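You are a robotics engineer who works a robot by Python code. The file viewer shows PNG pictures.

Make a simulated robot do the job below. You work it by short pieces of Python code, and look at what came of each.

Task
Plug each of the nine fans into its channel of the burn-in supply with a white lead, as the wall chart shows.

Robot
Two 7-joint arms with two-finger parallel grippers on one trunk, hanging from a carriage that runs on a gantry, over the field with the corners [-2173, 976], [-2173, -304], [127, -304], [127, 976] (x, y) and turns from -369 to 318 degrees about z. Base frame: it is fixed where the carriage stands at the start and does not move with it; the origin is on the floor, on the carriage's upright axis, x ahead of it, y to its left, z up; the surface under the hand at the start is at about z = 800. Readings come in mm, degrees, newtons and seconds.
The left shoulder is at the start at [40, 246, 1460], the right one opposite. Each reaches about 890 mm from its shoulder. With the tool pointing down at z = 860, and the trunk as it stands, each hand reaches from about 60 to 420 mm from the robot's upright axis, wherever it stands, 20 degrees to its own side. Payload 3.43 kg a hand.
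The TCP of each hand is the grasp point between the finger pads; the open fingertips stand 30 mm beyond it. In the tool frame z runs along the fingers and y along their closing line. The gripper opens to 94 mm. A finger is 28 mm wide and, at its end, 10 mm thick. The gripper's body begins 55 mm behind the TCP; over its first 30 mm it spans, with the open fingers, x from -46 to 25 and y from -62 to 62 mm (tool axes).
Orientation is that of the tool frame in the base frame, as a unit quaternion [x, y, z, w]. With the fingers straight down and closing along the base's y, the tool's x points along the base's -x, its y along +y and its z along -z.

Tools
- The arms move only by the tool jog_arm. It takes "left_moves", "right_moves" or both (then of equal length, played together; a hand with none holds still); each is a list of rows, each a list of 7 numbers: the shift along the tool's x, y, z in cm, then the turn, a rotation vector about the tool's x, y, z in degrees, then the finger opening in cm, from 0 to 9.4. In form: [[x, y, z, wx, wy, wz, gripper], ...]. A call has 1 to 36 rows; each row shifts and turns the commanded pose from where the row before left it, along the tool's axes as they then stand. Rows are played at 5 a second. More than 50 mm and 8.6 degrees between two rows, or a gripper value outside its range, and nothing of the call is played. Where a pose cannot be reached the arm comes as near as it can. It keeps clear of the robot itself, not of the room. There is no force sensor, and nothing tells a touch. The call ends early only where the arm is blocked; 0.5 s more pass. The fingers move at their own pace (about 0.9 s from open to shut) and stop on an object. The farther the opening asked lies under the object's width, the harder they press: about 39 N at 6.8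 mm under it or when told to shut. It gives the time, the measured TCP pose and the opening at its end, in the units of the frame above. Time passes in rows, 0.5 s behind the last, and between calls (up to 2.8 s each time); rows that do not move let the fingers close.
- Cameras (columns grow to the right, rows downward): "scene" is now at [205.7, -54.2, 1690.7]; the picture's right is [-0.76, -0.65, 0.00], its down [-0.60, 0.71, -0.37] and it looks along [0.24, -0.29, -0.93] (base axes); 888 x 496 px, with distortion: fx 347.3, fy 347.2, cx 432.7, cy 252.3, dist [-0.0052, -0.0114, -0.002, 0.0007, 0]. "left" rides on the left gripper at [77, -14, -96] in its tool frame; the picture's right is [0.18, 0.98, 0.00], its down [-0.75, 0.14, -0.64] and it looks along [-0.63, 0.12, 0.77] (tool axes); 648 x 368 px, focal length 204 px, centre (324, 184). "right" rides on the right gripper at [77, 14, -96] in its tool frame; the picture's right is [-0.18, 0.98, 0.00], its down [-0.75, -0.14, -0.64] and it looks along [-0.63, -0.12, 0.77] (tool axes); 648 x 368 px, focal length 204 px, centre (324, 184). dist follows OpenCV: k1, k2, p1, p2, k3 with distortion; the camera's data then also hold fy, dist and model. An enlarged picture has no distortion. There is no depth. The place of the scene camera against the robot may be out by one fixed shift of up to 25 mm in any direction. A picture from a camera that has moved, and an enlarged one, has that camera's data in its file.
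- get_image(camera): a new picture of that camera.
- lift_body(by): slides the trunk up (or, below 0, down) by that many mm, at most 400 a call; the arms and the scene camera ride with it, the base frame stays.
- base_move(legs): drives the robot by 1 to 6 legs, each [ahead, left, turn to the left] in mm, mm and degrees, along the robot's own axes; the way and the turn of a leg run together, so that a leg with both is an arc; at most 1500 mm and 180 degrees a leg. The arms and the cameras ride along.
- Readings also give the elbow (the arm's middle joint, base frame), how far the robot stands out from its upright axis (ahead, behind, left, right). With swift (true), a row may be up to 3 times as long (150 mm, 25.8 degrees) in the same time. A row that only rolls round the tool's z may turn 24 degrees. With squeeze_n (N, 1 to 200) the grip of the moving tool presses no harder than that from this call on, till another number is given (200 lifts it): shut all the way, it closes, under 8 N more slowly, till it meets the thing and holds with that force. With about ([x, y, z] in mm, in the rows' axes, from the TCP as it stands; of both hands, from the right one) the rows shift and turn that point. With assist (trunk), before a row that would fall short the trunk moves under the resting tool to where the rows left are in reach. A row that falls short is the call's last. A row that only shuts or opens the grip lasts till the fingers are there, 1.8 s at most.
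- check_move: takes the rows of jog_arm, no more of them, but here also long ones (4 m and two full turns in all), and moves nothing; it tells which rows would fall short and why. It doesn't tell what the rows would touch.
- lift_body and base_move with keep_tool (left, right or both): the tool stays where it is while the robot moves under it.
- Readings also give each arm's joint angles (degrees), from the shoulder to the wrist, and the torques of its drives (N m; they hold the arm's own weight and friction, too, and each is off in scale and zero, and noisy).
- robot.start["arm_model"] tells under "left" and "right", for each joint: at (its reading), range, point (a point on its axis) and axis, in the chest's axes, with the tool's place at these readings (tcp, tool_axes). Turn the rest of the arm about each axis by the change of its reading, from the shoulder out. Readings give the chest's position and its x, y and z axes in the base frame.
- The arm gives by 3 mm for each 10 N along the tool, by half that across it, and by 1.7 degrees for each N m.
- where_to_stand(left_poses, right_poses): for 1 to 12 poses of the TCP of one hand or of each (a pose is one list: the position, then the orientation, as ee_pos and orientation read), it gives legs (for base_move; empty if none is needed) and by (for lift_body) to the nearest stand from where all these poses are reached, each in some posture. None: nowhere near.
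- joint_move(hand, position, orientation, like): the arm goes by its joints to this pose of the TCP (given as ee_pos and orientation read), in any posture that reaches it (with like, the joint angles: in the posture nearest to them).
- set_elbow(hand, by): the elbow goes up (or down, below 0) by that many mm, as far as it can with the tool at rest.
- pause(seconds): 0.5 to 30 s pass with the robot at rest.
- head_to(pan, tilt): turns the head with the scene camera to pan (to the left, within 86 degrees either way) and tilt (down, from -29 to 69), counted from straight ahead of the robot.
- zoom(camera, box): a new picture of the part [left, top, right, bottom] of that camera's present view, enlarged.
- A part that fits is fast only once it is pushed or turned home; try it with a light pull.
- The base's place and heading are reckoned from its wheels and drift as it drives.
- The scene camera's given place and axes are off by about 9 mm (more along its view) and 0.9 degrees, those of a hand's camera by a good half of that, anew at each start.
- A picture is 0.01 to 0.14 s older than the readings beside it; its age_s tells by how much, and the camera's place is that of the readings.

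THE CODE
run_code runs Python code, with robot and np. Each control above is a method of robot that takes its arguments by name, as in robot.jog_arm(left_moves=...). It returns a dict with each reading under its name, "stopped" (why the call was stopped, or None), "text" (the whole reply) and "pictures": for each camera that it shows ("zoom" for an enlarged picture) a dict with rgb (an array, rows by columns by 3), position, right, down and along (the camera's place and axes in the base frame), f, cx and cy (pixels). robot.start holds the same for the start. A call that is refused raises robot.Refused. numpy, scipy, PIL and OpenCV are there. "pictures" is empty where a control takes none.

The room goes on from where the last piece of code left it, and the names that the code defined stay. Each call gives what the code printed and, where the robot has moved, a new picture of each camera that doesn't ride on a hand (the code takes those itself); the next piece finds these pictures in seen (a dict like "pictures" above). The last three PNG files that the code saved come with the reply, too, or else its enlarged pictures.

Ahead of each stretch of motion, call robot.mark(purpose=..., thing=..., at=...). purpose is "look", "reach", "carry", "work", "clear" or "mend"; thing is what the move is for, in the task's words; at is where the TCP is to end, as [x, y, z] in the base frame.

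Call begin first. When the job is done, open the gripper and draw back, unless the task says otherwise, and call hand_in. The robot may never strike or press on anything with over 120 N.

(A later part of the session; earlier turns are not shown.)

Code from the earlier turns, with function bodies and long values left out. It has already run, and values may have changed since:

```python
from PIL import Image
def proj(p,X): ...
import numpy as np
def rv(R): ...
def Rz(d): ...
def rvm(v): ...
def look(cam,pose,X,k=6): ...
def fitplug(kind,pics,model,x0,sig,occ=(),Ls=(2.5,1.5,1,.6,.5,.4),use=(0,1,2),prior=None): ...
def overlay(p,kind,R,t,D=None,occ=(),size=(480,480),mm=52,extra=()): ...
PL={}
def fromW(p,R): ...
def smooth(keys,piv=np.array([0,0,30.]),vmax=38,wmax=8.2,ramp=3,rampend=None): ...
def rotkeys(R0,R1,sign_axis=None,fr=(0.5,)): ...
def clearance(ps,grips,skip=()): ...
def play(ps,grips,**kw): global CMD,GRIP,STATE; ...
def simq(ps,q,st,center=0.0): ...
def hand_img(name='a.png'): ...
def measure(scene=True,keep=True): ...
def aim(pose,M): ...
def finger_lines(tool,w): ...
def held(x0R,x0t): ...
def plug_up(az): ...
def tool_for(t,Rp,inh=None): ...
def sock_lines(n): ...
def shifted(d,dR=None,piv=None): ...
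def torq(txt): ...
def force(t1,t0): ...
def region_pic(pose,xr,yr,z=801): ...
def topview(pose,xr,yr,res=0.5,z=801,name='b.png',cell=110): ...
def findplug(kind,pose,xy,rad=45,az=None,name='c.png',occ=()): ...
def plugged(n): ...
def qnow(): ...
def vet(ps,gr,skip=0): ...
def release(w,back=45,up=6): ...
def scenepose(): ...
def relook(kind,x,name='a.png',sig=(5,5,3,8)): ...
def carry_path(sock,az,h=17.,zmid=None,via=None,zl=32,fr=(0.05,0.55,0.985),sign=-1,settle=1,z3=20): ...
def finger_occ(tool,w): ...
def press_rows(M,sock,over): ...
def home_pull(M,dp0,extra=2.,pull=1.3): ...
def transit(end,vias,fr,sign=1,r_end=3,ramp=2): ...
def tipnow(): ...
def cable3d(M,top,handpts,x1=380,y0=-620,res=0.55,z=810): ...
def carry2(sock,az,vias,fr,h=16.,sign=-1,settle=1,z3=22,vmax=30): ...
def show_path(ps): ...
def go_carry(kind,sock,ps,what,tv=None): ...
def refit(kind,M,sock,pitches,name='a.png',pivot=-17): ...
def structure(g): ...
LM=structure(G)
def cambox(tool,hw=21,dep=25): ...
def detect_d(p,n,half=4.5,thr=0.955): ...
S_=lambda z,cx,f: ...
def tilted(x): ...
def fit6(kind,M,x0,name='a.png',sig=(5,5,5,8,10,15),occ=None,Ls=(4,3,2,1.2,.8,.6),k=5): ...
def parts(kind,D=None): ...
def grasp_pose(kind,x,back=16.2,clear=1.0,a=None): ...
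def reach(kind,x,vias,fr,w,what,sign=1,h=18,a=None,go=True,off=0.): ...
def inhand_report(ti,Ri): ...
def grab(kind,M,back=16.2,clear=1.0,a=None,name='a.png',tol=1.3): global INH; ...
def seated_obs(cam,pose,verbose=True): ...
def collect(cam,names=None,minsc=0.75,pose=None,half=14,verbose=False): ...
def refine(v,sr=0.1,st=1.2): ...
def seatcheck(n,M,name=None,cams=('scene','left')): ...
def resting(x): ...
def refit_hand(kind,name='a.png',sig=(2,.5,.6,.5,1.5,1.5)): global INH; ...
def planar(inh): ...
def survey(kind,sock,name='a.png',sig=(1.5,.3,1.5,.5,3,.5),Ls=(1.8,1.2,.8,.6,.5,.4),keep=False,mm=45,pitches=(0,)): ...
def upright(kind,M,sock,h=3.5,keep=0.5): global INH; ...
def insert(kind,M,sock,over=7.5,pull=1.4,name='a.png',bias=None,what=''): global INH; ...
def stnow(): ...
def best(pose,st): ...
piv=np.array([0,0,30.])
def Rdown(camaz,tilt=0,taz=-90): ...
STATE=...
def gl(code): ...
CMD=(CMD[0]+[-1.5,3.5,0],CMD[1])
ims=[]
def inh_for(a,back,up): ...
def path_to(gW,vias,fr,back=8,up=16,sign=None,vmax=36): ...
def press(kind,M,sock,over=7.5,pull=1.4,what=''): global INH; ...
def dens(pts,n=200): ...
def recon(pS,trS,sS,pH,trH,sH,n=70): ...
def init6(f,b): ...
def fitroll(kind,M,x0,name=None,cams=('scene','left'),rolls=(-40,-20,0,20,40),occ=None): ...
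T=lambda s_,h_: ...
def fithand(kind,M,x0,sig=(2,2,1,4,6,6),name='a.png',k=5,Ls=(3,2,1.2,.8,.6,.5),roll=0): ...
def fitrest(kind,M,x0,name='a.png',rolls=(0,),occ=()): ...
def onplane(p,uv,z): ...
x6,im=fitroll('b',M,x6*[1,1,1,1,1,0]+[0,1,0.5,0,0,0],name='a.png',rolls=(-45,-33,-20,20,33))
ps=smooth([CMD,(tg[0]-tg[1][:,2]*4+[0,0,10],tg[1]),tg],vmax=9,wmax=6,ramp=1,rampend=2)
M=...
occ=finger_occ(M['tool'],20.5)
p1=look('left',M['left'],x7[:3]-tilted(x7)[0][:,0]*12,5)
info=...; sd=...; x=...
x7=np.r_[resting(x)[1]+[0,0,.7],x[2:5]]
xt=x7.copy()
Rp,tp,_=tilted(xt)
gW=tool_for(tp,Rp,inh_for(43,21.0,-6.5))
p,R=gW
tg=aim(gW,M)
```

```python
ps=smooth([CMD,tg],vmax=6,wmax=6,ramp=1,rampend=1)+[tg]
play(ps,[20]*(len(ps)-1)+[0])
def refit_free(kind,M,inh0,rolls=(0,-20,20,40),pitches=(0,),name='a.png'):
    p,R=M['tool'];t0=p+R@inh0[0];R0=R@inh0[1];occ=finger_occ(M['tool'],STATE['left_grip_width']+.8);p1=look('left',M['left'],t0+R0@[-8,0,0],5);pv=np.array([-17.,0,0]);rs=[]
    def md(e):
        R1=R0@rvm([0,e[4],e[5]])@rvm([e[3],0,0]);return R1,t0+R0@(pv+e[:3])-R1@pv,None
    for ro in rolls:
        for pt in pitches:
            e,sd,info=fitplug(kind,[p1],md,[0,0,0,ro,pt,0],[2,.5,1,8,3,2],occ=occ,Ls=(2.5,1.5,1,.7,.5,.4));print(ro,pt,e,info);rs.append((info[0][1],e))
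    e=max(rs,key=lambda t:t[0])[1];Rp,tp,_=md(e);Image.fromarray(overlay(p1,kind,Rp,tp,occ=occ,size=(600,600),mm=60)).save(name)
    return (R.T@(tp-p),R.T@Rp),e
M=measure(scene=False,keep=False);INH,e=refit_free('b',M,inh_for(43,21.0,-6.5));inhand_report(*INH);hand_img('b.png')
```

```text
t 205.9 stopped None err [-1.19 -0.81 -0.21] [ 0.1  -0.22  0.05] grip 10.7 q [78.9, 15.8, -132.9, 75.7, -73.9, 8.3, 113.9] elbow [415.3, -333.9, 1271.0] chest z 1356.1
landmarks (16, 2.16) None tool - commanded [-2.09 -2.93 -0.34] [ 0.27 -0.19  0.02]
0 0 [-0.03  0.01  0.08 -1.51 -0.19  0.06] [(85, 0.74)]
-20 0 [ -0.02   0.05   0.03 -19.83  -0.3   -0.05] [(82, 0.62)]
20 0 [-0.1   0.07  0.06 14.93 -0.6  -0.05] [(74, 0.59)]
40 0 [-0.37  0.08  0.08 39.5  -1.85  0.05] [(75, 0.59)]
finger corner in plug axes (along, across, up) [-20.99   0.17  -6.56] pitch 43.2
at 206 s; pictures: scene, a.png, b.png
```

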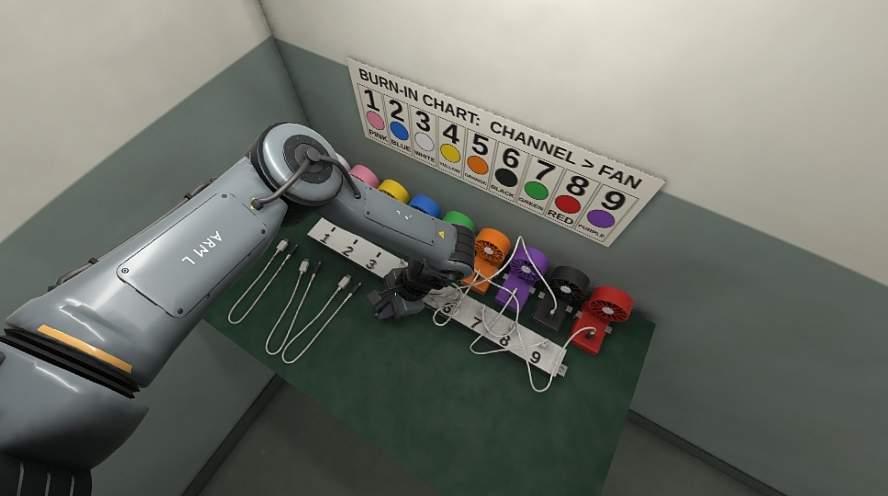

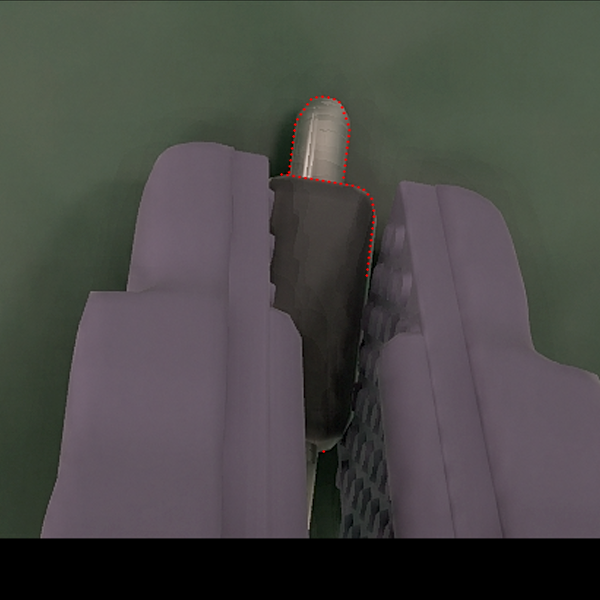

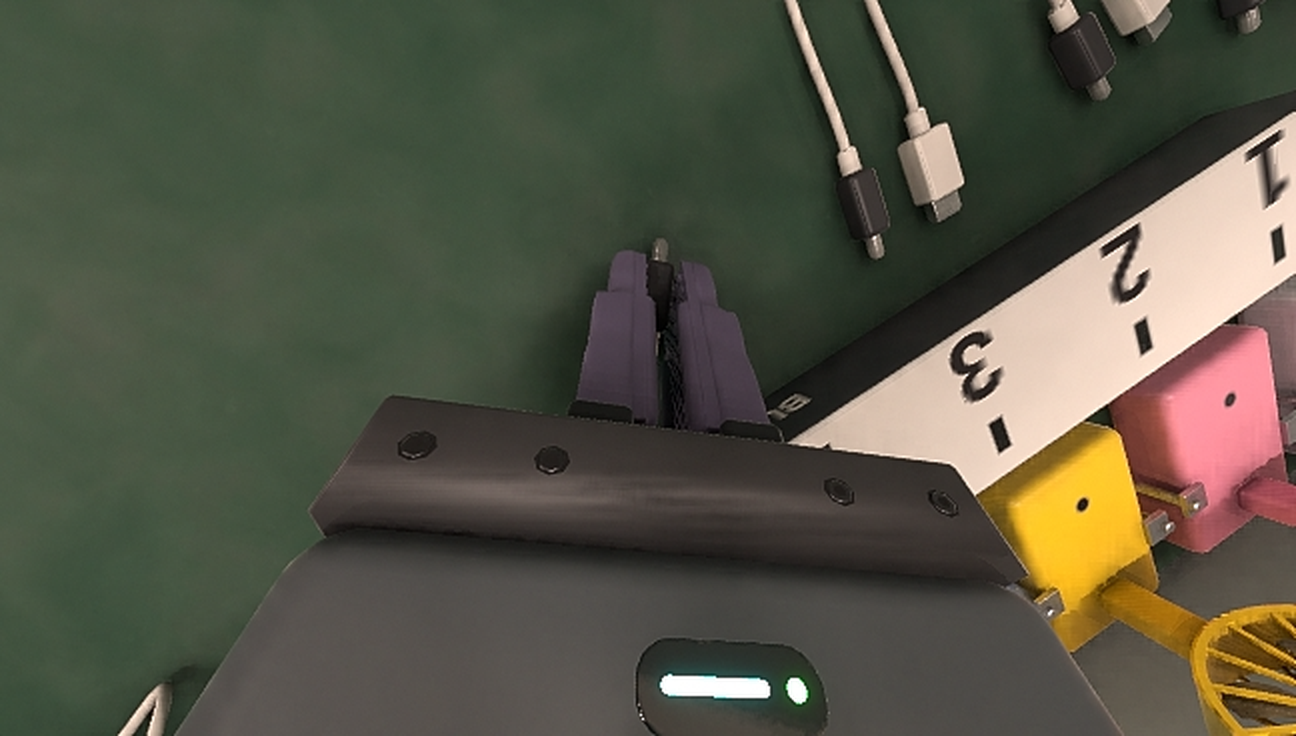

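```python
INH=planar(INH)
ps=carry2('f3',-100,[lambda A,B:A+[5,-3,36],[418,-398,888],[470,-490,892]],(0.12,0.55,0.92),h=16,sign=0,z3=22,vmax=24)
show_path(ps);ok=vet(ps,0,skip=3);print(simq(ps,np.array(STATE['left_joint angles']),stnow(),0.1).round()[::3])
k_=next(i for i,(p,R) in enumerate(ps) if (p+R@INH[0])[1]<-470)
if ok:
    robot.mark(purpose='carry',thing='the barrel plug of channel 4 to the yellow fan',at=ps[-1][0].tolist())
    play(ps[:k_+1],0);rest=ps[k_+1:];M=measure(keep=False);hand_img('b.png')
    p_=look('scene',M['scene'],np.array([340,-440,890.]),4);Image.fromarray(p_['rgb']).resize((1332,747),Image.LANCZOS).save('c.png')
```

```text
[[385, -341, 815], [388, -343, 835], [392, -348, 851], [398, -359, 866], [406, -374, 879], [414, -391, 887], [425, -411, 889], [437, -433, 890], [450, -455, 891], [462, -477, 892], [475, -498, 890], [486, -515, 879], [493, -527, 862], [496, -531, 847], [496, -531, 840], [496, -531, 840]]
16 rows; every row is in reach {'finger': (18.5, 'base3', 11), 'body': (54.9, 'head2', 11), 'cam': (39.2, 'supply', 11)}
[[  78.   21. -127.   80.  -77.    3.  114.    0.]
 [  82.   43. -115.  104.  -73.  -15.  122.    0.]
 [  70.   64.  -97.  113.  -57.  -29.  109.    0.]
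 [  52.   73.  -84.  108.  -28.  -28.   91.    0.]
 [  41.   69.  -77.   95.  -12.  -20.   83.    0.]
 [  34.   66.  -72.   91.  -10.  -18.   79.    0.]]
t 208.5 stopped None err [-2.37  0.39  0.79] [ 0.08 -0.06  0.08] grip 10.6 q [82.8, 70.1, -121.4, 108.9, -21.2, -25.9, 99.4] elbow [653.2, -148.8, 1323.2] chest z 1355.4
landmarks (17, 1.29) (27, 0.35) tool - commanded [-2.93 -1.12 -0.24] [ 0.21 -0.05  0.1 ]
at 208 s; pictures: scene, b.png, c.png
```

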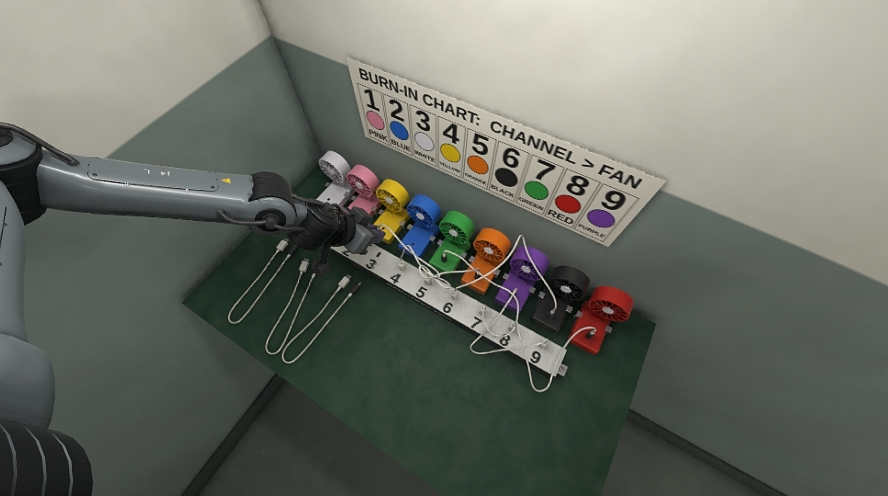

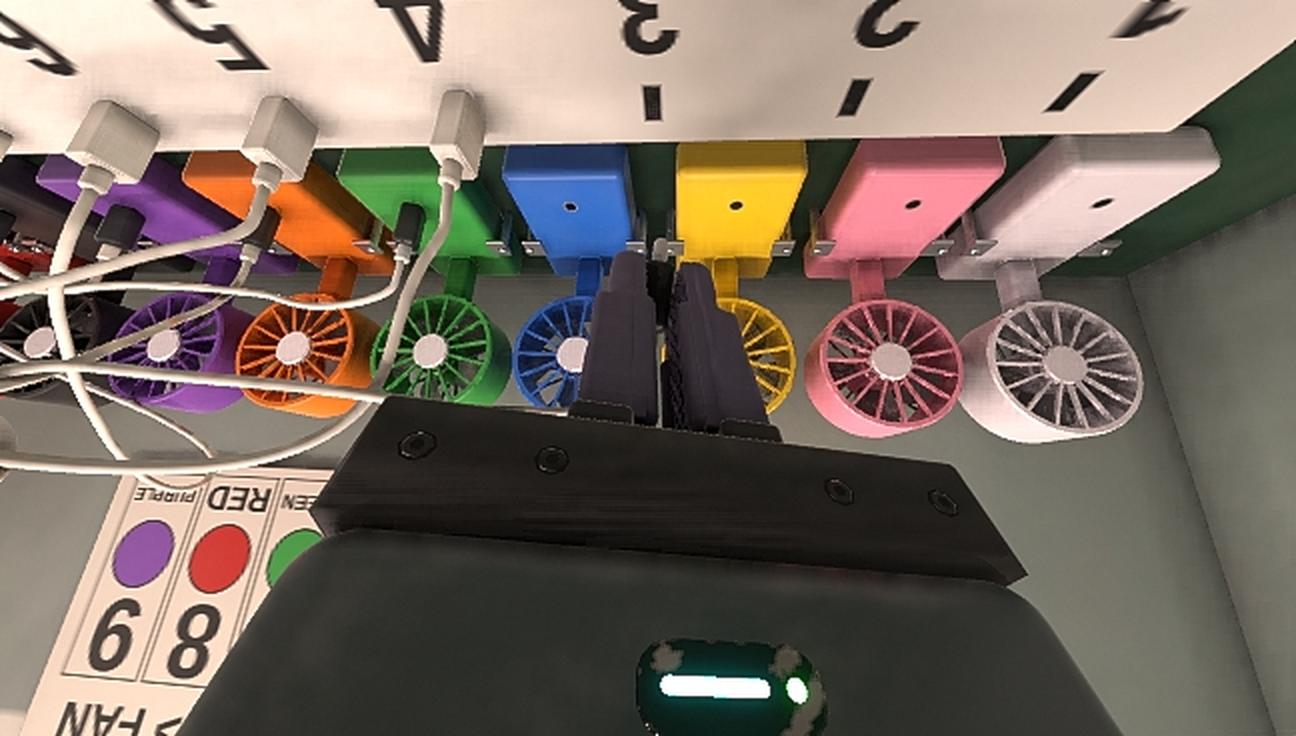

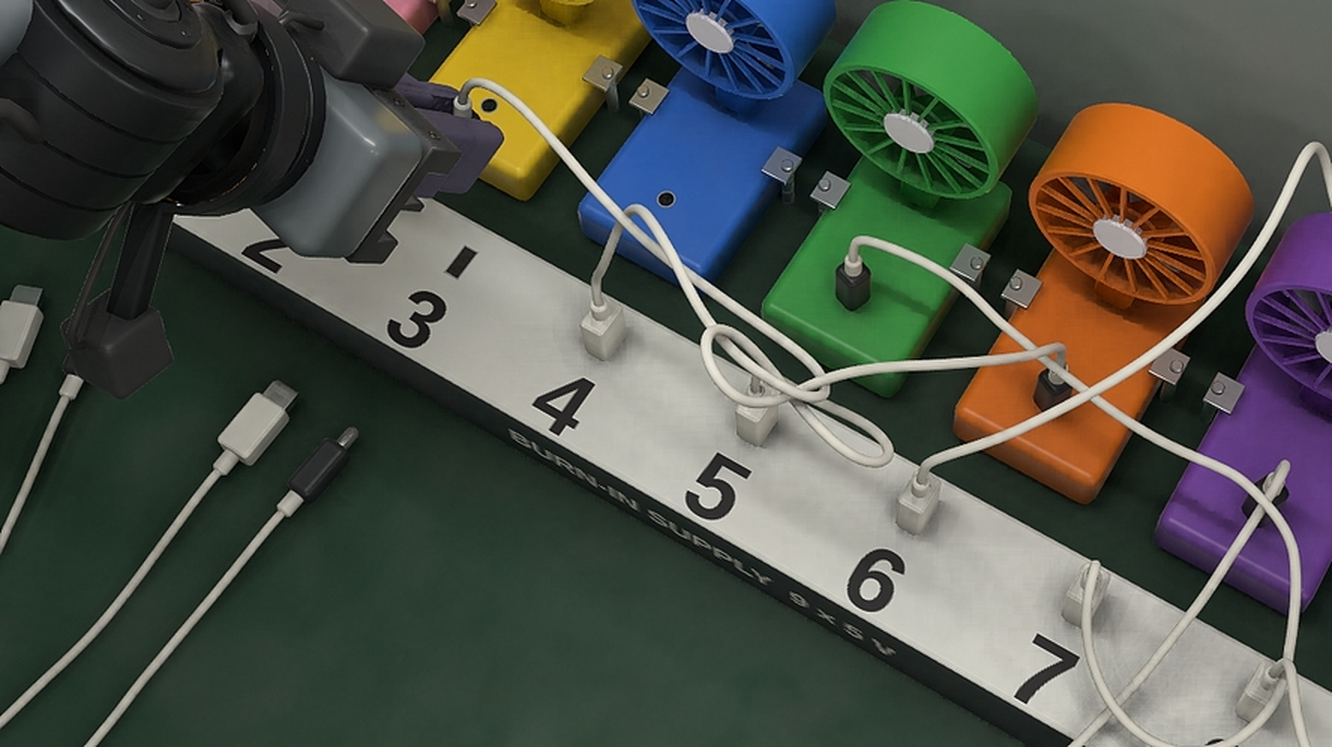

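```python
M=go_carry('b','f3',rest,'the barrel plug of channel 4 to the yellow fan');inhand_report(*M['inh'])
```

```text
t 209.9 stopped None err [-3.   -0.29  1.63] [ 0.05 -0.21  0.22] grip 10.6 q [70.8, 63.4, -122.1, 91.0, 2.8, -18.0, 95.4] elbow [635.8, -172.2, 1288.0] chest z 1360.9
landmarks (5, 0.87) (28, 0.42) tool - commanded [-2.74 -1.1  -0.53] [ 0.07 -0.25  0.19]
fit [-0.08 -0.1   0.5  -0.01 -0.15 -0.16] [0.2  0.12 0.41 0.49 0.75 0.38] [(73, 0.68), (20, 0.85)]
tip - socket [-2.23 -0.55  5.95] face - socket [-2.3  -0.58 15.5 ] axis [  0.44   0.19 -57.3 ] width dir [-56.46   9.76  -0.4 ]
finger corner in plug axes (along, across, up) [-20.94   0.07  -7.03] pitch 43.3
at 210 s; pictures: scene, a.png, b.png, c.png
```

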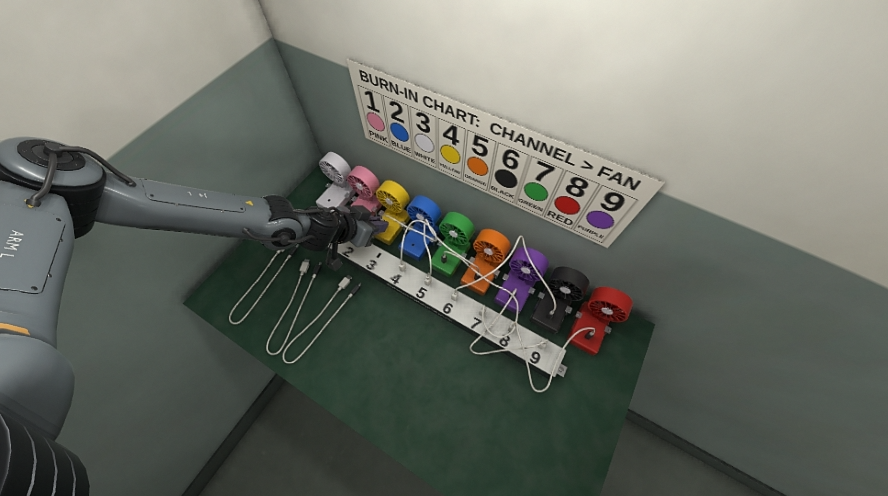

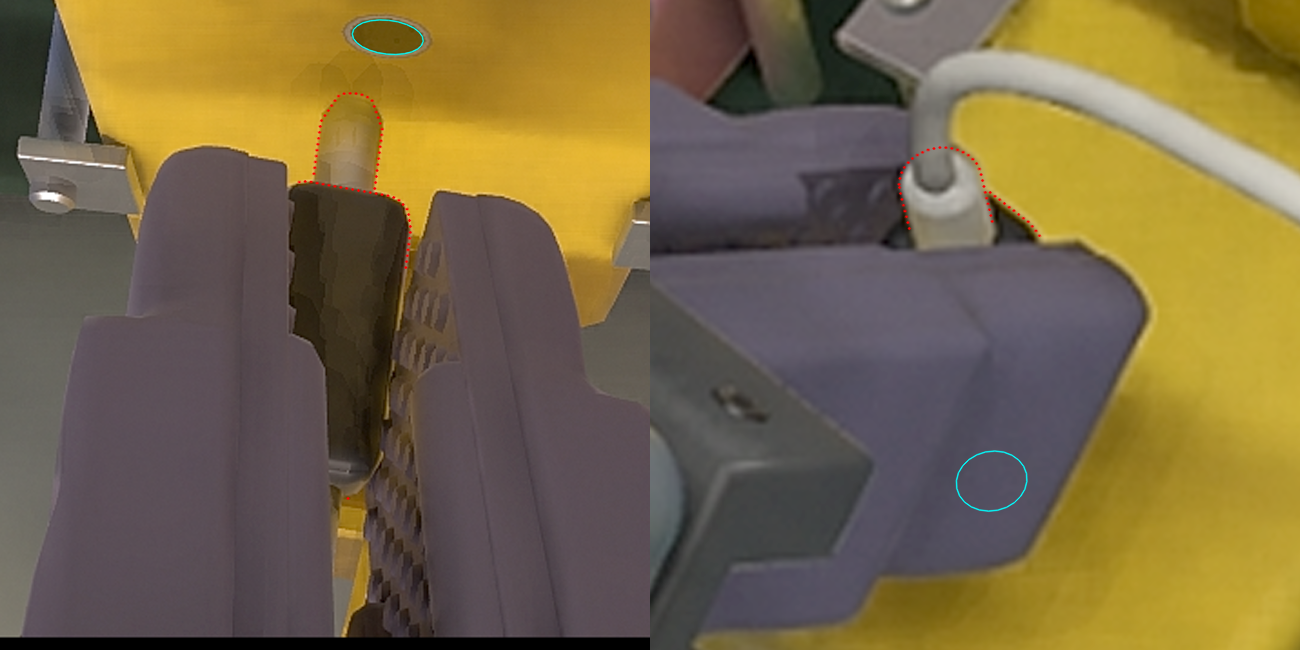

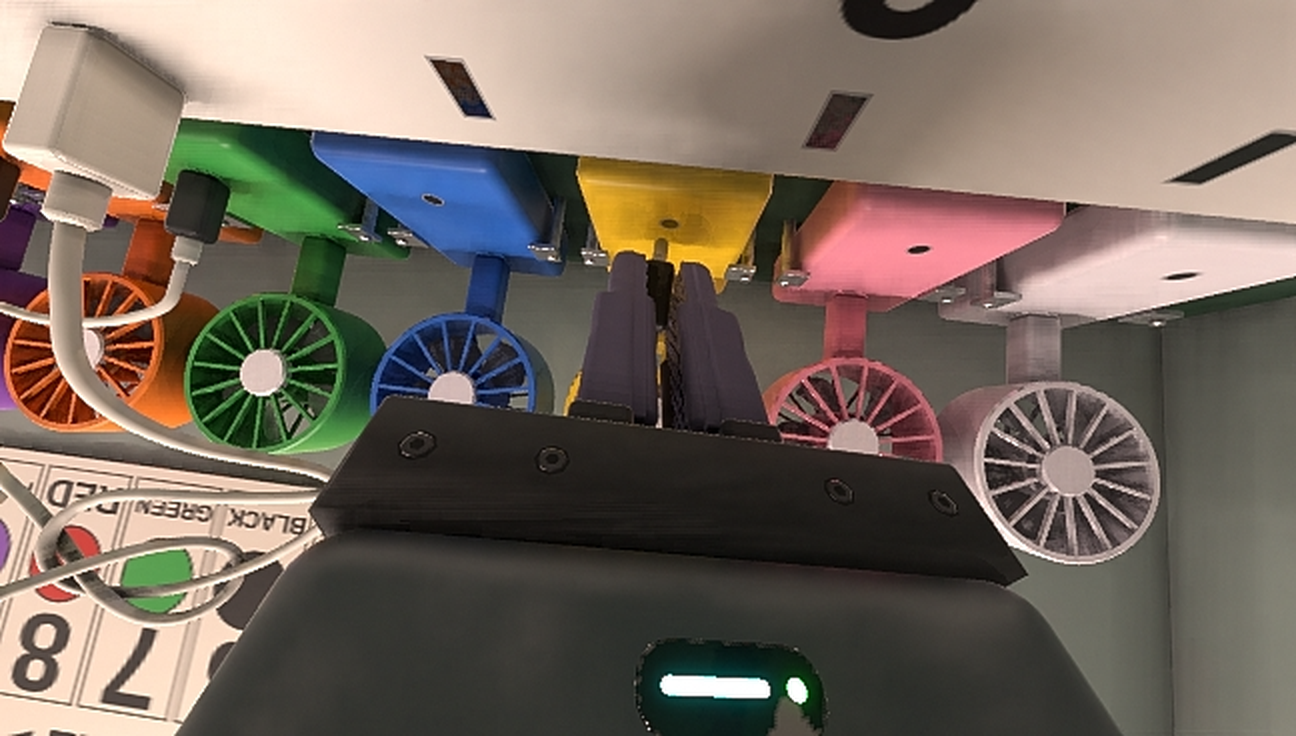

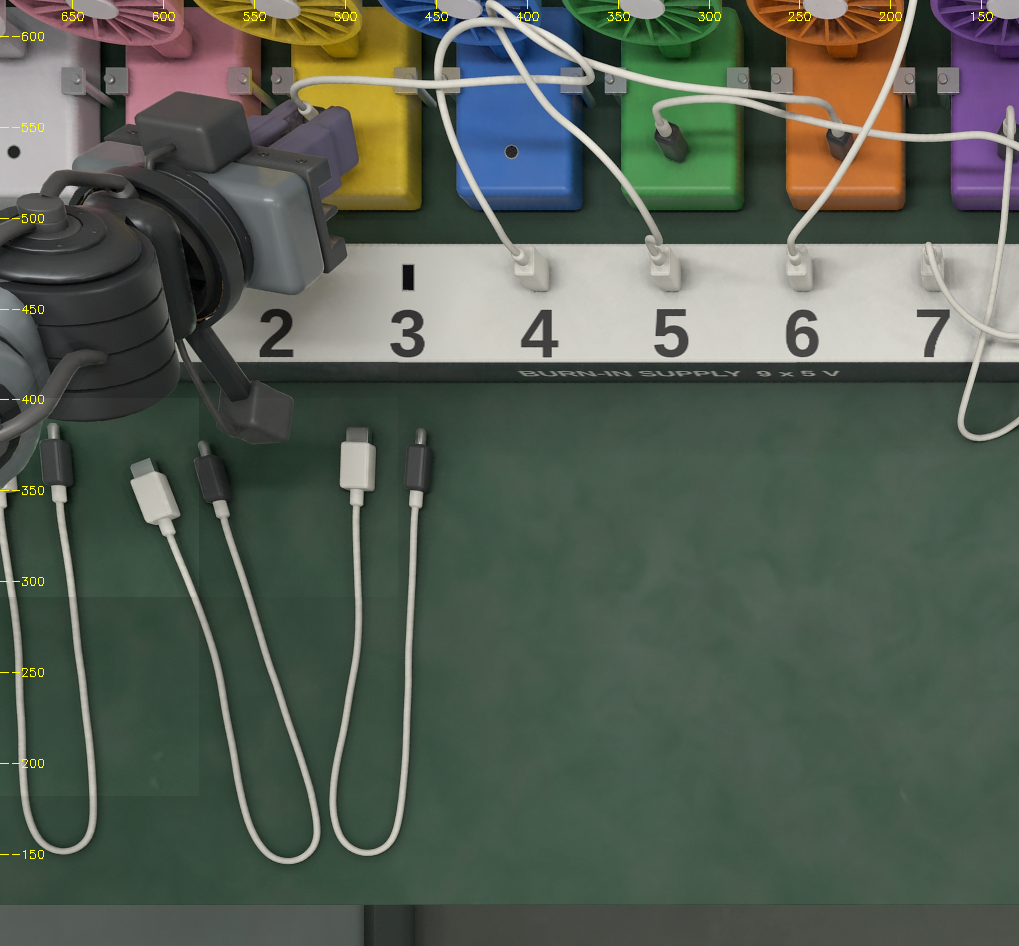

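```python
fw=Rz(-100)[:,0]
M=insert('b',M,'f3',over=7.5,bias=-0.4*fw+[0,0,0.2],what='barrel plug into the yellow fan');inhand_report(*M['inh'])
```

```text
t 212.0 stopped None err [-1.6   0.07 -0.67] [ 0.32 -0.1  -0.09] grip 10.6 q [68.3, 62.1, -121.5, 88.4, 4.4, -16.8, 95.2] elbow [632.1, -176.5, 1279.2] chest z 1360.6
force [ 0.74 -1.84  1.82]
landmarks (8, 1.53) (27, 0.45) tool - commanded [-2.51 -0.89 -2.37] [ 0.22 -0.1   0.01]
fit [-0.89  0.2  -0.01  0.01  0.64  0.06] [0.24 0.13 0.51 0.5  1.16 0.45] [(34, 0.88), (22, 0.73)]
tip - socket [-0.14  0.57 -8.92] face - socket [-0.16  0.61  0.63] axis [  0.11  -0.27 -57.3 ] width dir [-56.43   9.95  -0.16]
give [ 0.24  0.21 -1.84]
finger corner in plug axes (along, across, up) [-19.93  -0.12  -7.16] pitch 42.7
at 212 s; pictures: scene, a.png
```

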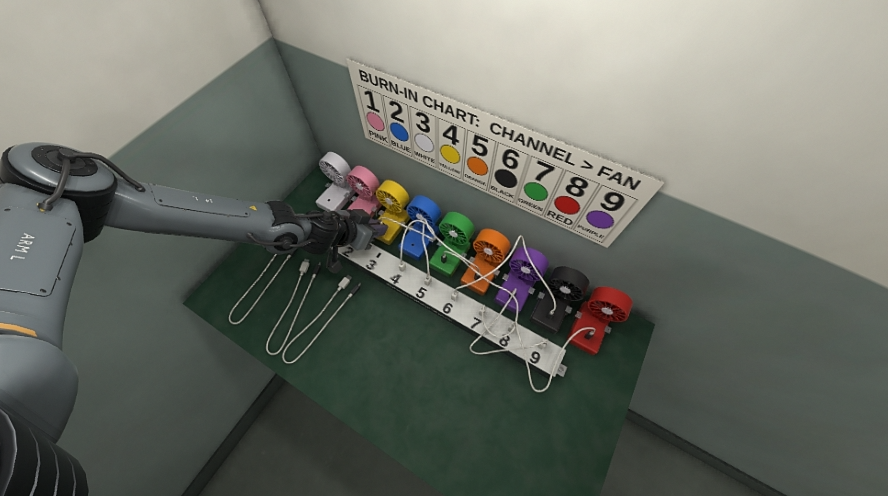

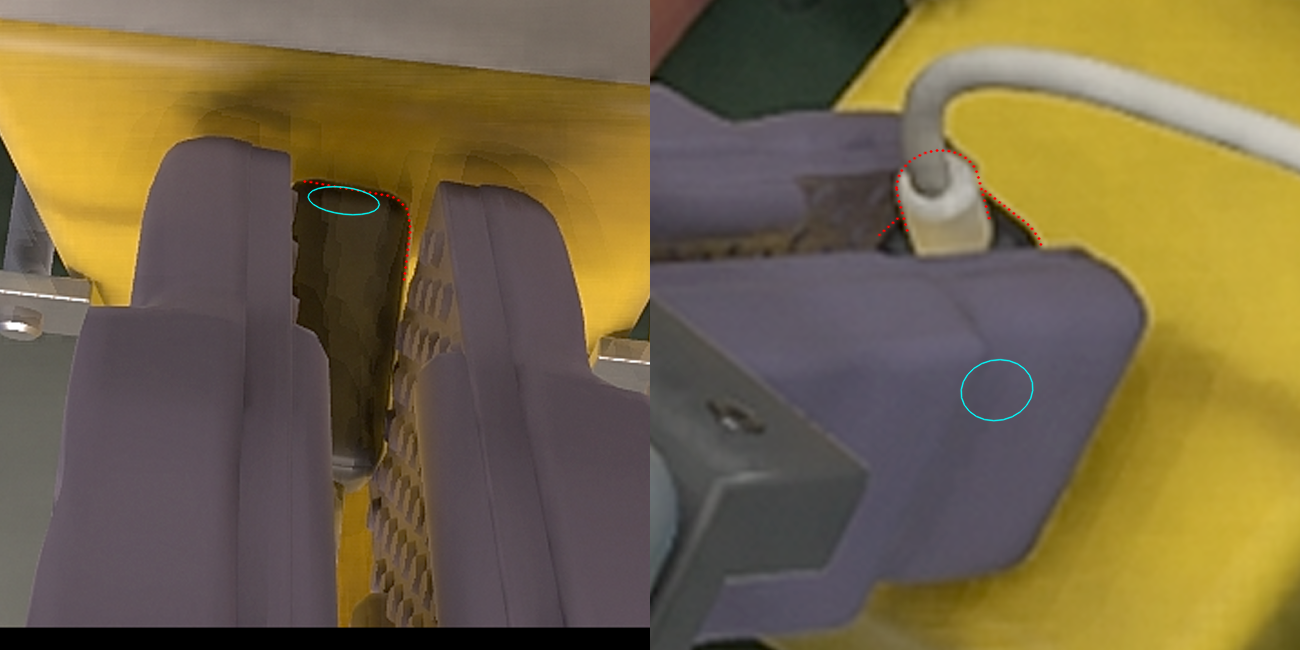

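```python
for i_ in range(3):
    M=measure(keep=False);im=seatcheck('f3',M)
p1=look('left',M['left'],LM['f3']+[0,0,2],6);uv=proj(p1,LM['f3']).astype(int);c=p1['rgb'][max(0,uv[1]-60):uv[1]+50,uv[0]-100:uv[0]+100].astype(float)
Image.fromarray(np.clip(255*(c/c.max())**0.6,0,255).astype(np.uint8)).resize((1200,660),Image.LANCZOS).save('a.png')
print([(n_,np.round(LM[n_],2)) for n_ in('f3','f4','f2','c3','c2')])
```

```text
landmarks (8, 1.53) (28, 0.45) tool - commanded [-2.51 -0.89 -2.37] [ 0.22 -0.1   0.01]
seat f3 [-0.13  0.08  0.41 -0.65  0.14  0.33] sd z 0.11 [(21, 0.71), (35, 0.83)]
landmarks (8, 1.53) (27, 0.46) tool - commanded [-2.5  -0.89 -2.37] [ 0.22 -0.1   0.01]
seat f3 [-0.15  0.09  0.41 -0.65  0.17  0.35] sd z 0.11 [(21, 0.67), (35, 0.91)]
landmarks (8, 1.52) (28, 0.45) tool - commanded [-2.51 -0.89 -2.37] [ 0.22 -0.1   0.01]
seat f3 [-0.14  0.09  0.39 -0.65  0.19  0.38] sd z 0.11 [(21, 0.76), (36, 0.92)]
[('f3', array([ 495.  , -531.94,  821.01])), ('f4', array([ 405.  , -531.94,  821.01])), ('f2', array([ 585.  , -531.94,  821.01])), ('c3', array([ 455., -459.,  835.])), ('c2', array([ 525., -459.,  835.]))]
at 212 s; pictures: a.png
```

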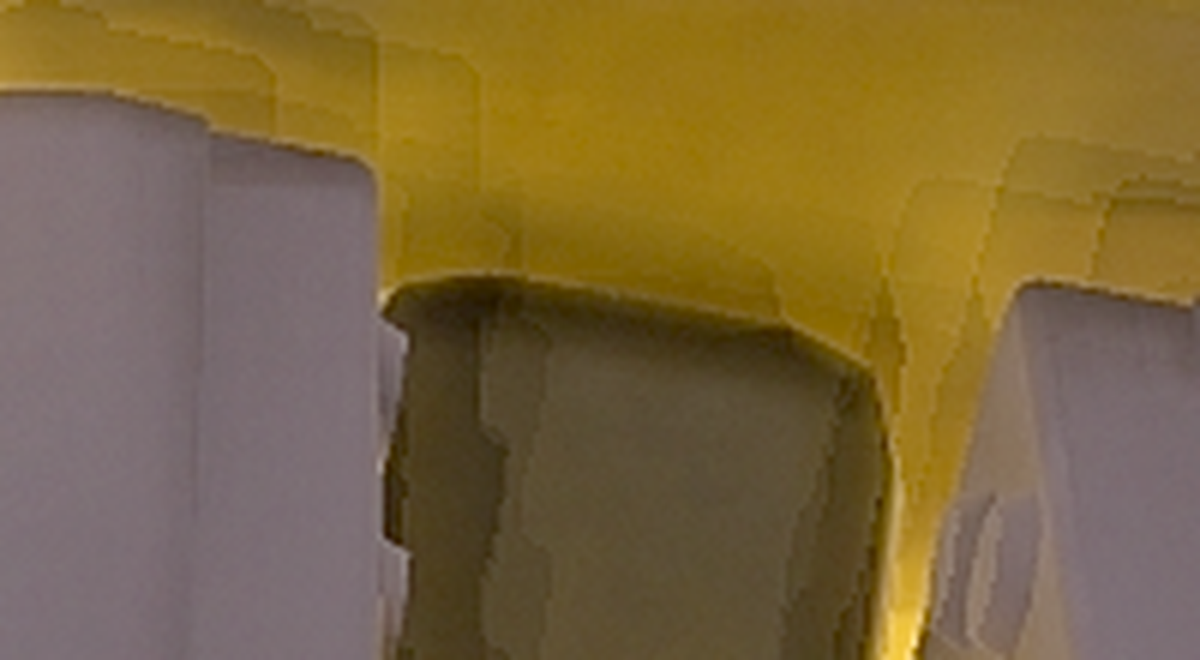

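```python
ims=[seatcheck(n_,M,cams=('left',)) for n_ in('f5','f6','c4','f3')]
for n_ in('f5','f6','f7','f8','f9'): seatcheck(n_,M,cams=('scene',))
Image.fromarray(np.hstack(ims)).save('a.png')
p,R=M['tool'];print('finger front corner above the fan top',(p+R@[13.5,0,30])[2]-LM['f3'][2])
```

```text
seat f5 [-0.08  0.01  0.06 -0.08 -0.57 -3.52] sd z 0.08 [(222, 0.68)]
Traceback (most recent call last):
  File "code146", line 1, in <module>
    ims=[seatcheck(n_,M,cams=('left',)) for n_ in('f5','f6','c4','f3')]
         ~~~~~~~~~^^^^^^^^^^^^^^^^^^^^^
  File "code66", line 9, in seatcheck
    e,sd,info=fitplug(kind,pl,md,np.zeros(6),[.25,.25,3,1,1,2],occ=occ,Ls=(2,1.2,.8,.5,.4));print('seat',n,e,'sd z',round(sd[2],2),info)
              ~~~~~~~^^^^^^^^^^^^^^^^^^^^^^^^^^^^^^^^^^^^^^^^^^^^^^^^^^^^^^^^^^^^^^^^^^^^^^
  File "code18", line 72, in fitplug
    r0=f(x);r=np.concatenate(r0);J=np.stack([(np.concatenate(f(x+1e-3*np.eye(len(x))[j]))-r)/1e-3 for j in range(len(x))],1)
              ~~~~~~~~~~~~~~^^^^
ValueError: need at least one array to concatenate
at 212 s; pictures: 5597_zoom.png
```

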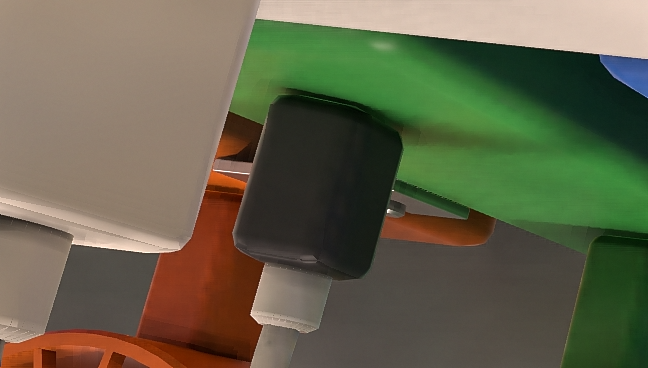

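```python
release(20,back=70,up=22);plugged('f3')
M=measure(keep=False);im=[seatcheck('f3',M),seatcheck('c4',M)];Image.fromarray(np.vstack([i_[:,:900] if i_.shape[1]>=900 else np.hstack([i_,i_]) for i_ in im])).save('a.png');hand_img('b.png')
print(CMD[0]+CMD[1]@piv)
```

```text
t 213.7 stopped None err [-2.52  0.19  2.89] [-0.04 -0.01  0.06] grip 19.7 q [74.4, 78.0, -118.9, 107.1, -2.7, -20.5, 89.8] elbow [672.1, -103.7, 1318.4] chest z 1360.9
landmarks (7, 0.97) (29, 0.44) tool - commanded [-2.56  0.98  1.39] [-0.04  0.04 -0.03]
seat f3 [-0.02  0.08 -0.01 -0.63 -0.38  0.1 ] sd z 0.16 [(58, 0.4), (152, 0.76)]
seat c4 [ 0.19 -0.14 -0.19  0.38 -1.61 -0.9 ] sd z 0.14 [(70, 0.16), (266, 0.7)]
[ 507.25 -480.11  910.53]
at 214 s; pictures: scene, a.png, b.png
```

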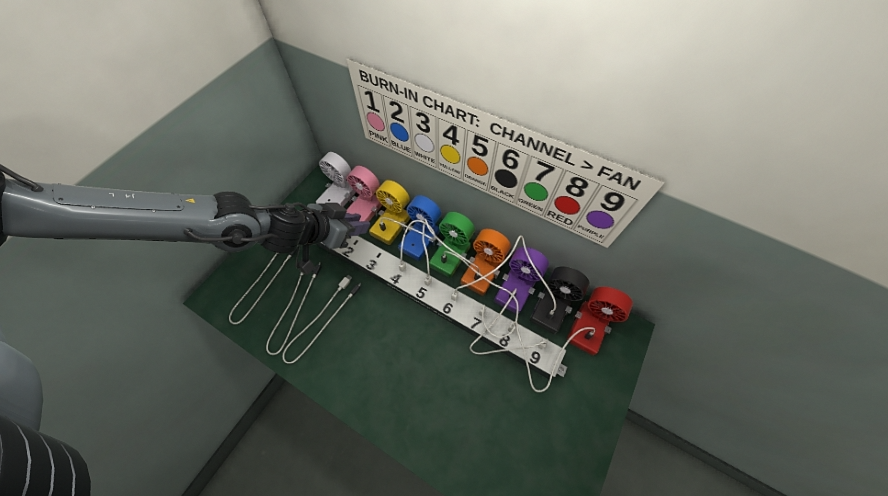

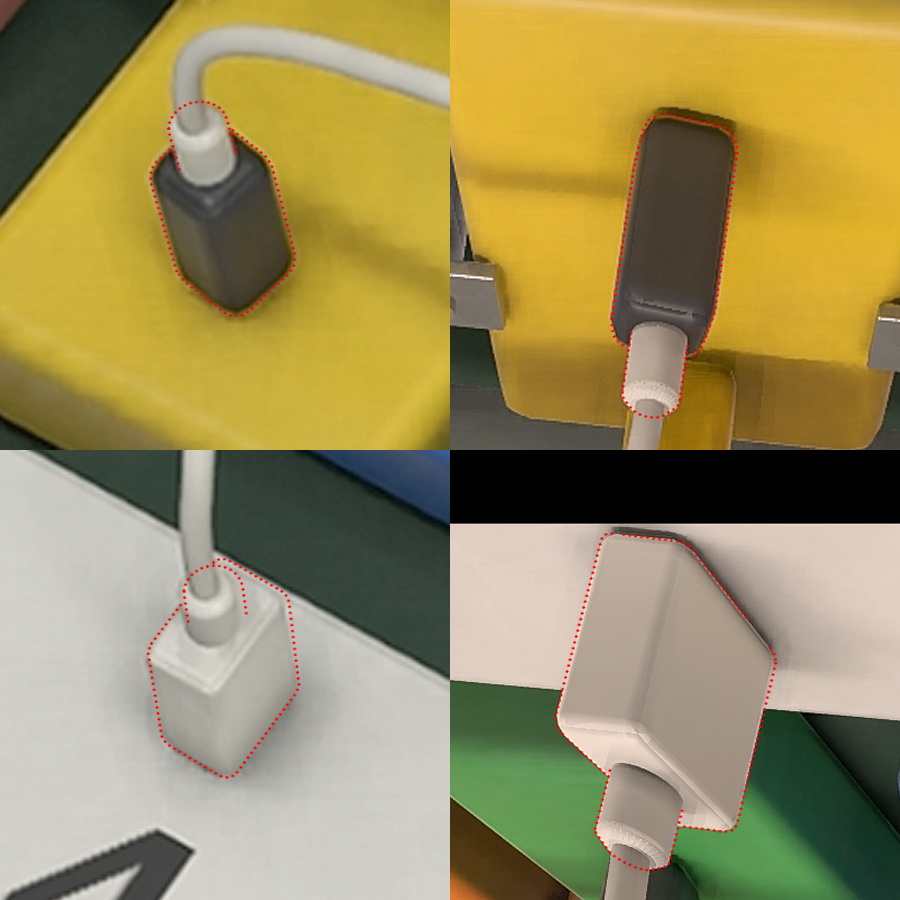

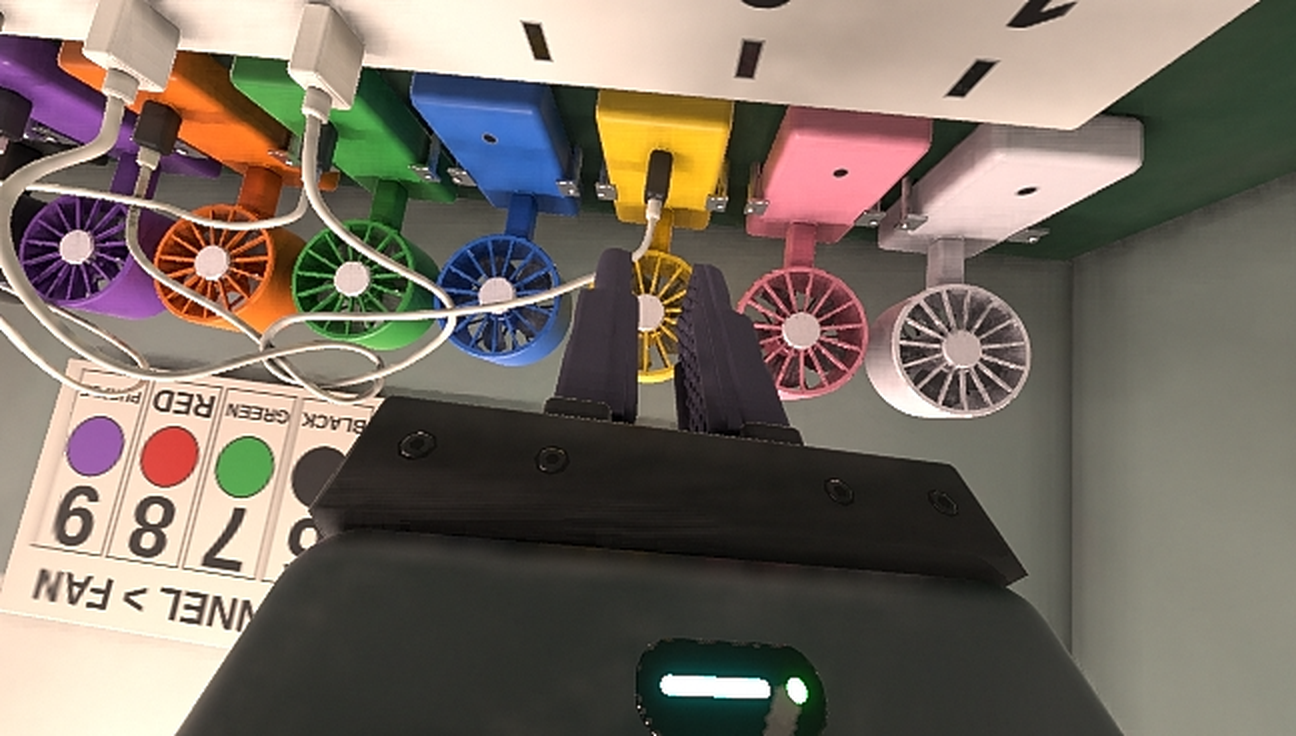

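```python
xu=findplug('u',M['scene'],PL[('u',3)][:2],rad=10,az=PL[('u',3)][3],name='a.png')
def reach2(kind,x,mid,w,fm=0.55,fr=(0.93,)):
    pg,Rg=grasp_pose(kind,x);end=fromW(pg+[0,0,18],Rg);pv=np.array([0,0,30.]);B=end[0]+end[1]@pv
    Rl=rotkeys(mid[1],end[1],None,fr)[0]
    keys=[CMD,(np.array(mid[0],float)-mid[1]@pv,mid[1]),(B+[2,0,30]-Rl@pv,Rl),end]
    return smooth(keys,piv=pv,vmax=38,wmax=8.4,ramp=2,rampend=3)+[end]
q0=np.array(STATE['left_joint angles'])
ps=reach('u',xu,[[503,-420,925],lambda B:B+[3,-2,32]],(0.5,0.96),27,'',go=False);Q=simq(ps,q0,stnow(),0.1);print(Q.round()[::3])
```

```text
found u [ 497.62 -378.37  800.3   -91.78] 4.74 [(107, 0.92)]
24 rows; every row is in reach {'finger': (19.0, 'table', 23), 'body': (33.4, 'table', 23), 'cam': (118.1, 'supply', 0)}
[[  63.   79. -106.  107.   -5.  -21.   84.    0.]
 [  48.   81.  -90.  112.   -6.  -29.   58.    0.]
 [  38.   82.  -83.  116.   -1.  -35.   30.    0.]
 [  29.   83.  -79.  119.   10.  -39.   -1.    0.]
 [  21.   82.  -78.  120.   24.  -39.  -34.    0.]
 [  12.   80.  -77.  118.   37.  -35.  -66.    0.]
 [   6.   76.  -76.  113.   44.  -27.  -94.    0.]
 [   3.   71.  -76.  104.   46.  -19. -115.    0.]]
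at 214 s; pictures: scene, a.png
```

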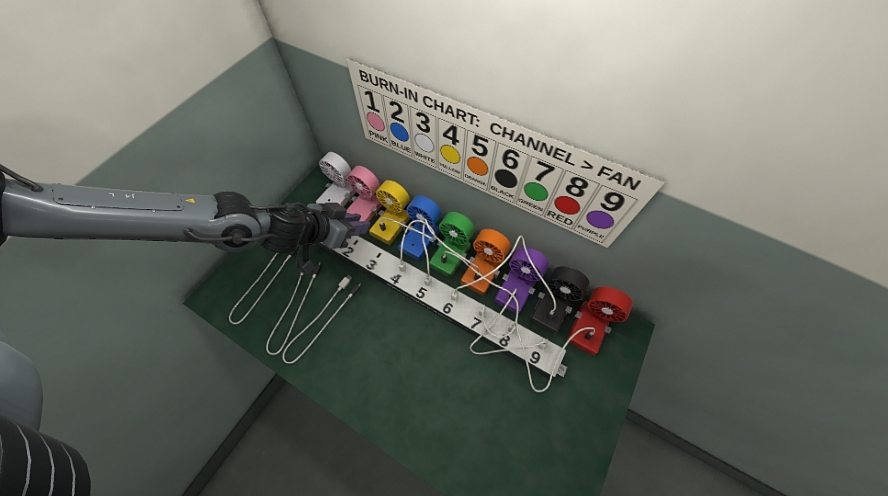

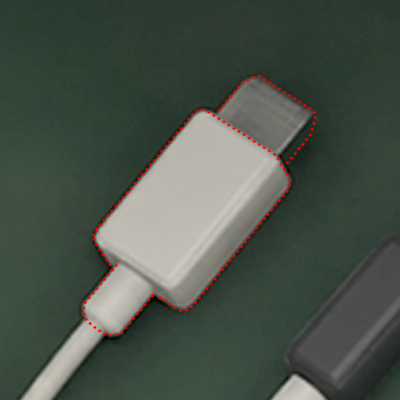

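```python
M=reach('u',xu,[[503,-425,912],lambda B:B+[3,-2,32]],(0.5,0.96),27,'the USB plug of the lead for channel 3')
```

```text
24 rows; every row is in reach {'finger': (19.0, 'table', 23), 'body': (33.4, 'table', 23), 'cam': (116.5, 'supply', 0)}
t 218.8 stopped None err [-2.87  0.37  1.37] [ 0.09  0.07 -0.05] grip 26.7 q [38.6, 67.5, -121.8, 100.6, 58.2, -25.4, -108.8] elbow [648.0, -95.3, 1226.8] chest z 1358.4
landmarks (27, 1.2) (35, 0.37) tool - commanded [-3.36 -0.55 -0.13] [0.22 0.04 0.11]
hand camera [ 497.56 -378.27  800.7   -92.07] [0.15 0.41 0.74 0.24] [(116, 0.94)] shift [-0.05  0.11  0.4  -0.29]
at 219 s; pictures: scene, a.png
```

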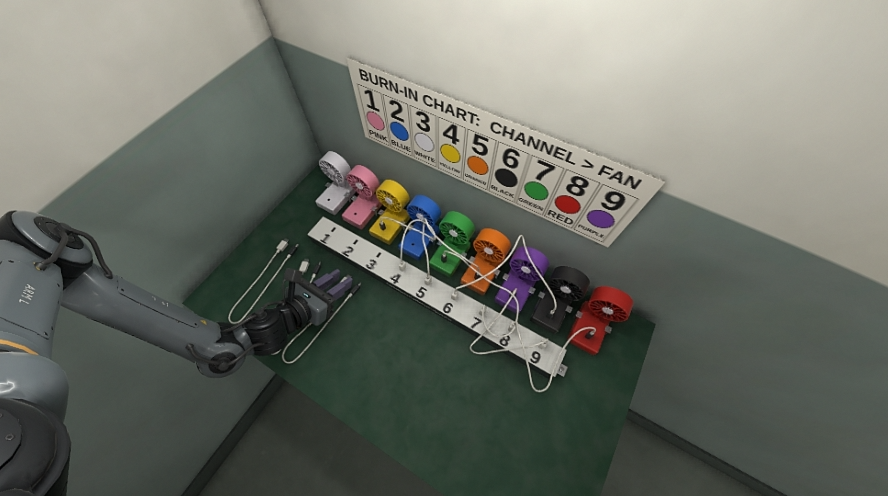

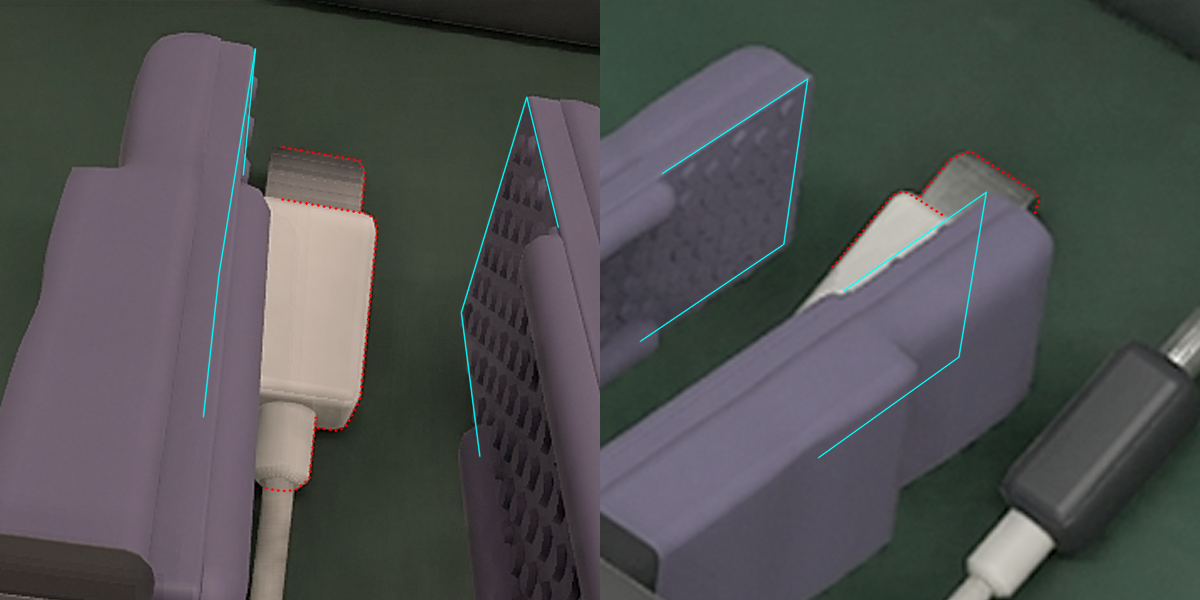

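```python
grab('u',M,back=16.5,name='a.png');INH=planar(INH)
ps=carry2('c3',180,[lambda A,B:A+[-3,4,30],lambda A,B:[A[0]-14,A[1]-10,862],lambda A,B:[B[0]+6,B[1]+28,874]],(0.06,0.42,0.85),h=16,sign=-1,z3=14,vmax=26)
show_path(ps)
if vet(ps,0,skip=2) and 14<STATE['left_grip_width']<15.6: M=go_carry('u','c3',ps,'the USB plug to channel 3');inhand_report(*M['inh'])
```

```text
t 219.7 stopped None err [-0.28  0.92  0.54] [-0.24 -0.17 -0.13] grip 26.7 q [36.8, 65.3, -121.7, 95.9, 59.1, -24.0, -107.1] elbow [641.0, -98.6, 1213.6] chest z 1358.4
landmarks (25, 1.4) None tool - commanded [-1.06 -0.9   0.55] [-0.08 -0.28 -0.03]
left to go [-2.33  0.46 -0.83] [0.07 0.2  0.32 0.15] [(217, 0.93)]
t 220.6 stopped None err [-1.95 -0.94  1.47] [-0.17 -0.02 -0.03] grip 14.7 q [36.6, 65.0, -121.6, 96.1, 59.3, -24.2, -107.3] elbow [641.0, -100.6, 1214.2] chest z 1358.4
landmarks (25, 1.33) None tool - commanded [-2.43 -1.26  1.29] [-0.13 -0.08 -0.06]
in hand [-0.07 -0.1   0.07  0.08 -0.35 -0.65] [(98, 0.94)] [-1.32  0.1  41.94]
finger corner in plug axes (along, across, up) [-16.44  -0.    -4.56] pitch 30.1
[[499, -375, 815], [496, -373, 835], [494, -374, 843], [493, -376, 849], [491, -379, 854], [488, -383, 858], [486, -386, 862], [483, -391, 865], [479, -396, 867], [475, -403, 870], [471, -411, 872], [467, -419, 873], [463, -427, 874], [460, -438, 873], [457, -452, 870], [456, -458, 862], [456, -459, 854], [456, -459, 854]]
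18 rows; every row is in reach {'finger': (18.9, 'supply', 14), 'body': (48.0, 'head3', 14), 'cam': (69.8, 'supply', 15)}
t 224.5 stopped None err [-0.72 -1.79  0.22] [ 0.17 -0.29  0.19] grip 14.9 q [64.2, 56.5, -92.7, 69.1, -55.9, 24.6, 13.3] elbow [610.1, -201.5, 1263.5] chest z 1358.3
landmarks (12, 1.32) (28, 0.41) tool - commanded [-0.75 -3.4  -1.2 ] [ 0.4  -0.28  0.22]
fit [ 0.34 -0.16 -0.52  0.07 -0.33 -0.49] [0.12 0.06 0.15 0.48 0.49 0.19] [(102, 0.71), (58, 0.64)]
tip - socket [-0.95 -3.47  5.03] face - socket [-1.05 -3.45 14.33] axis [  0.61  -0.08 -57.3 ] width dir [-0.16 57.3  -0.09]
finger corner in plug axes (along, across, up) [-16.82   0.07  -3.98] pitch 30.4
at 225 s; pictures: scene, a.png, b.png, c.png
```

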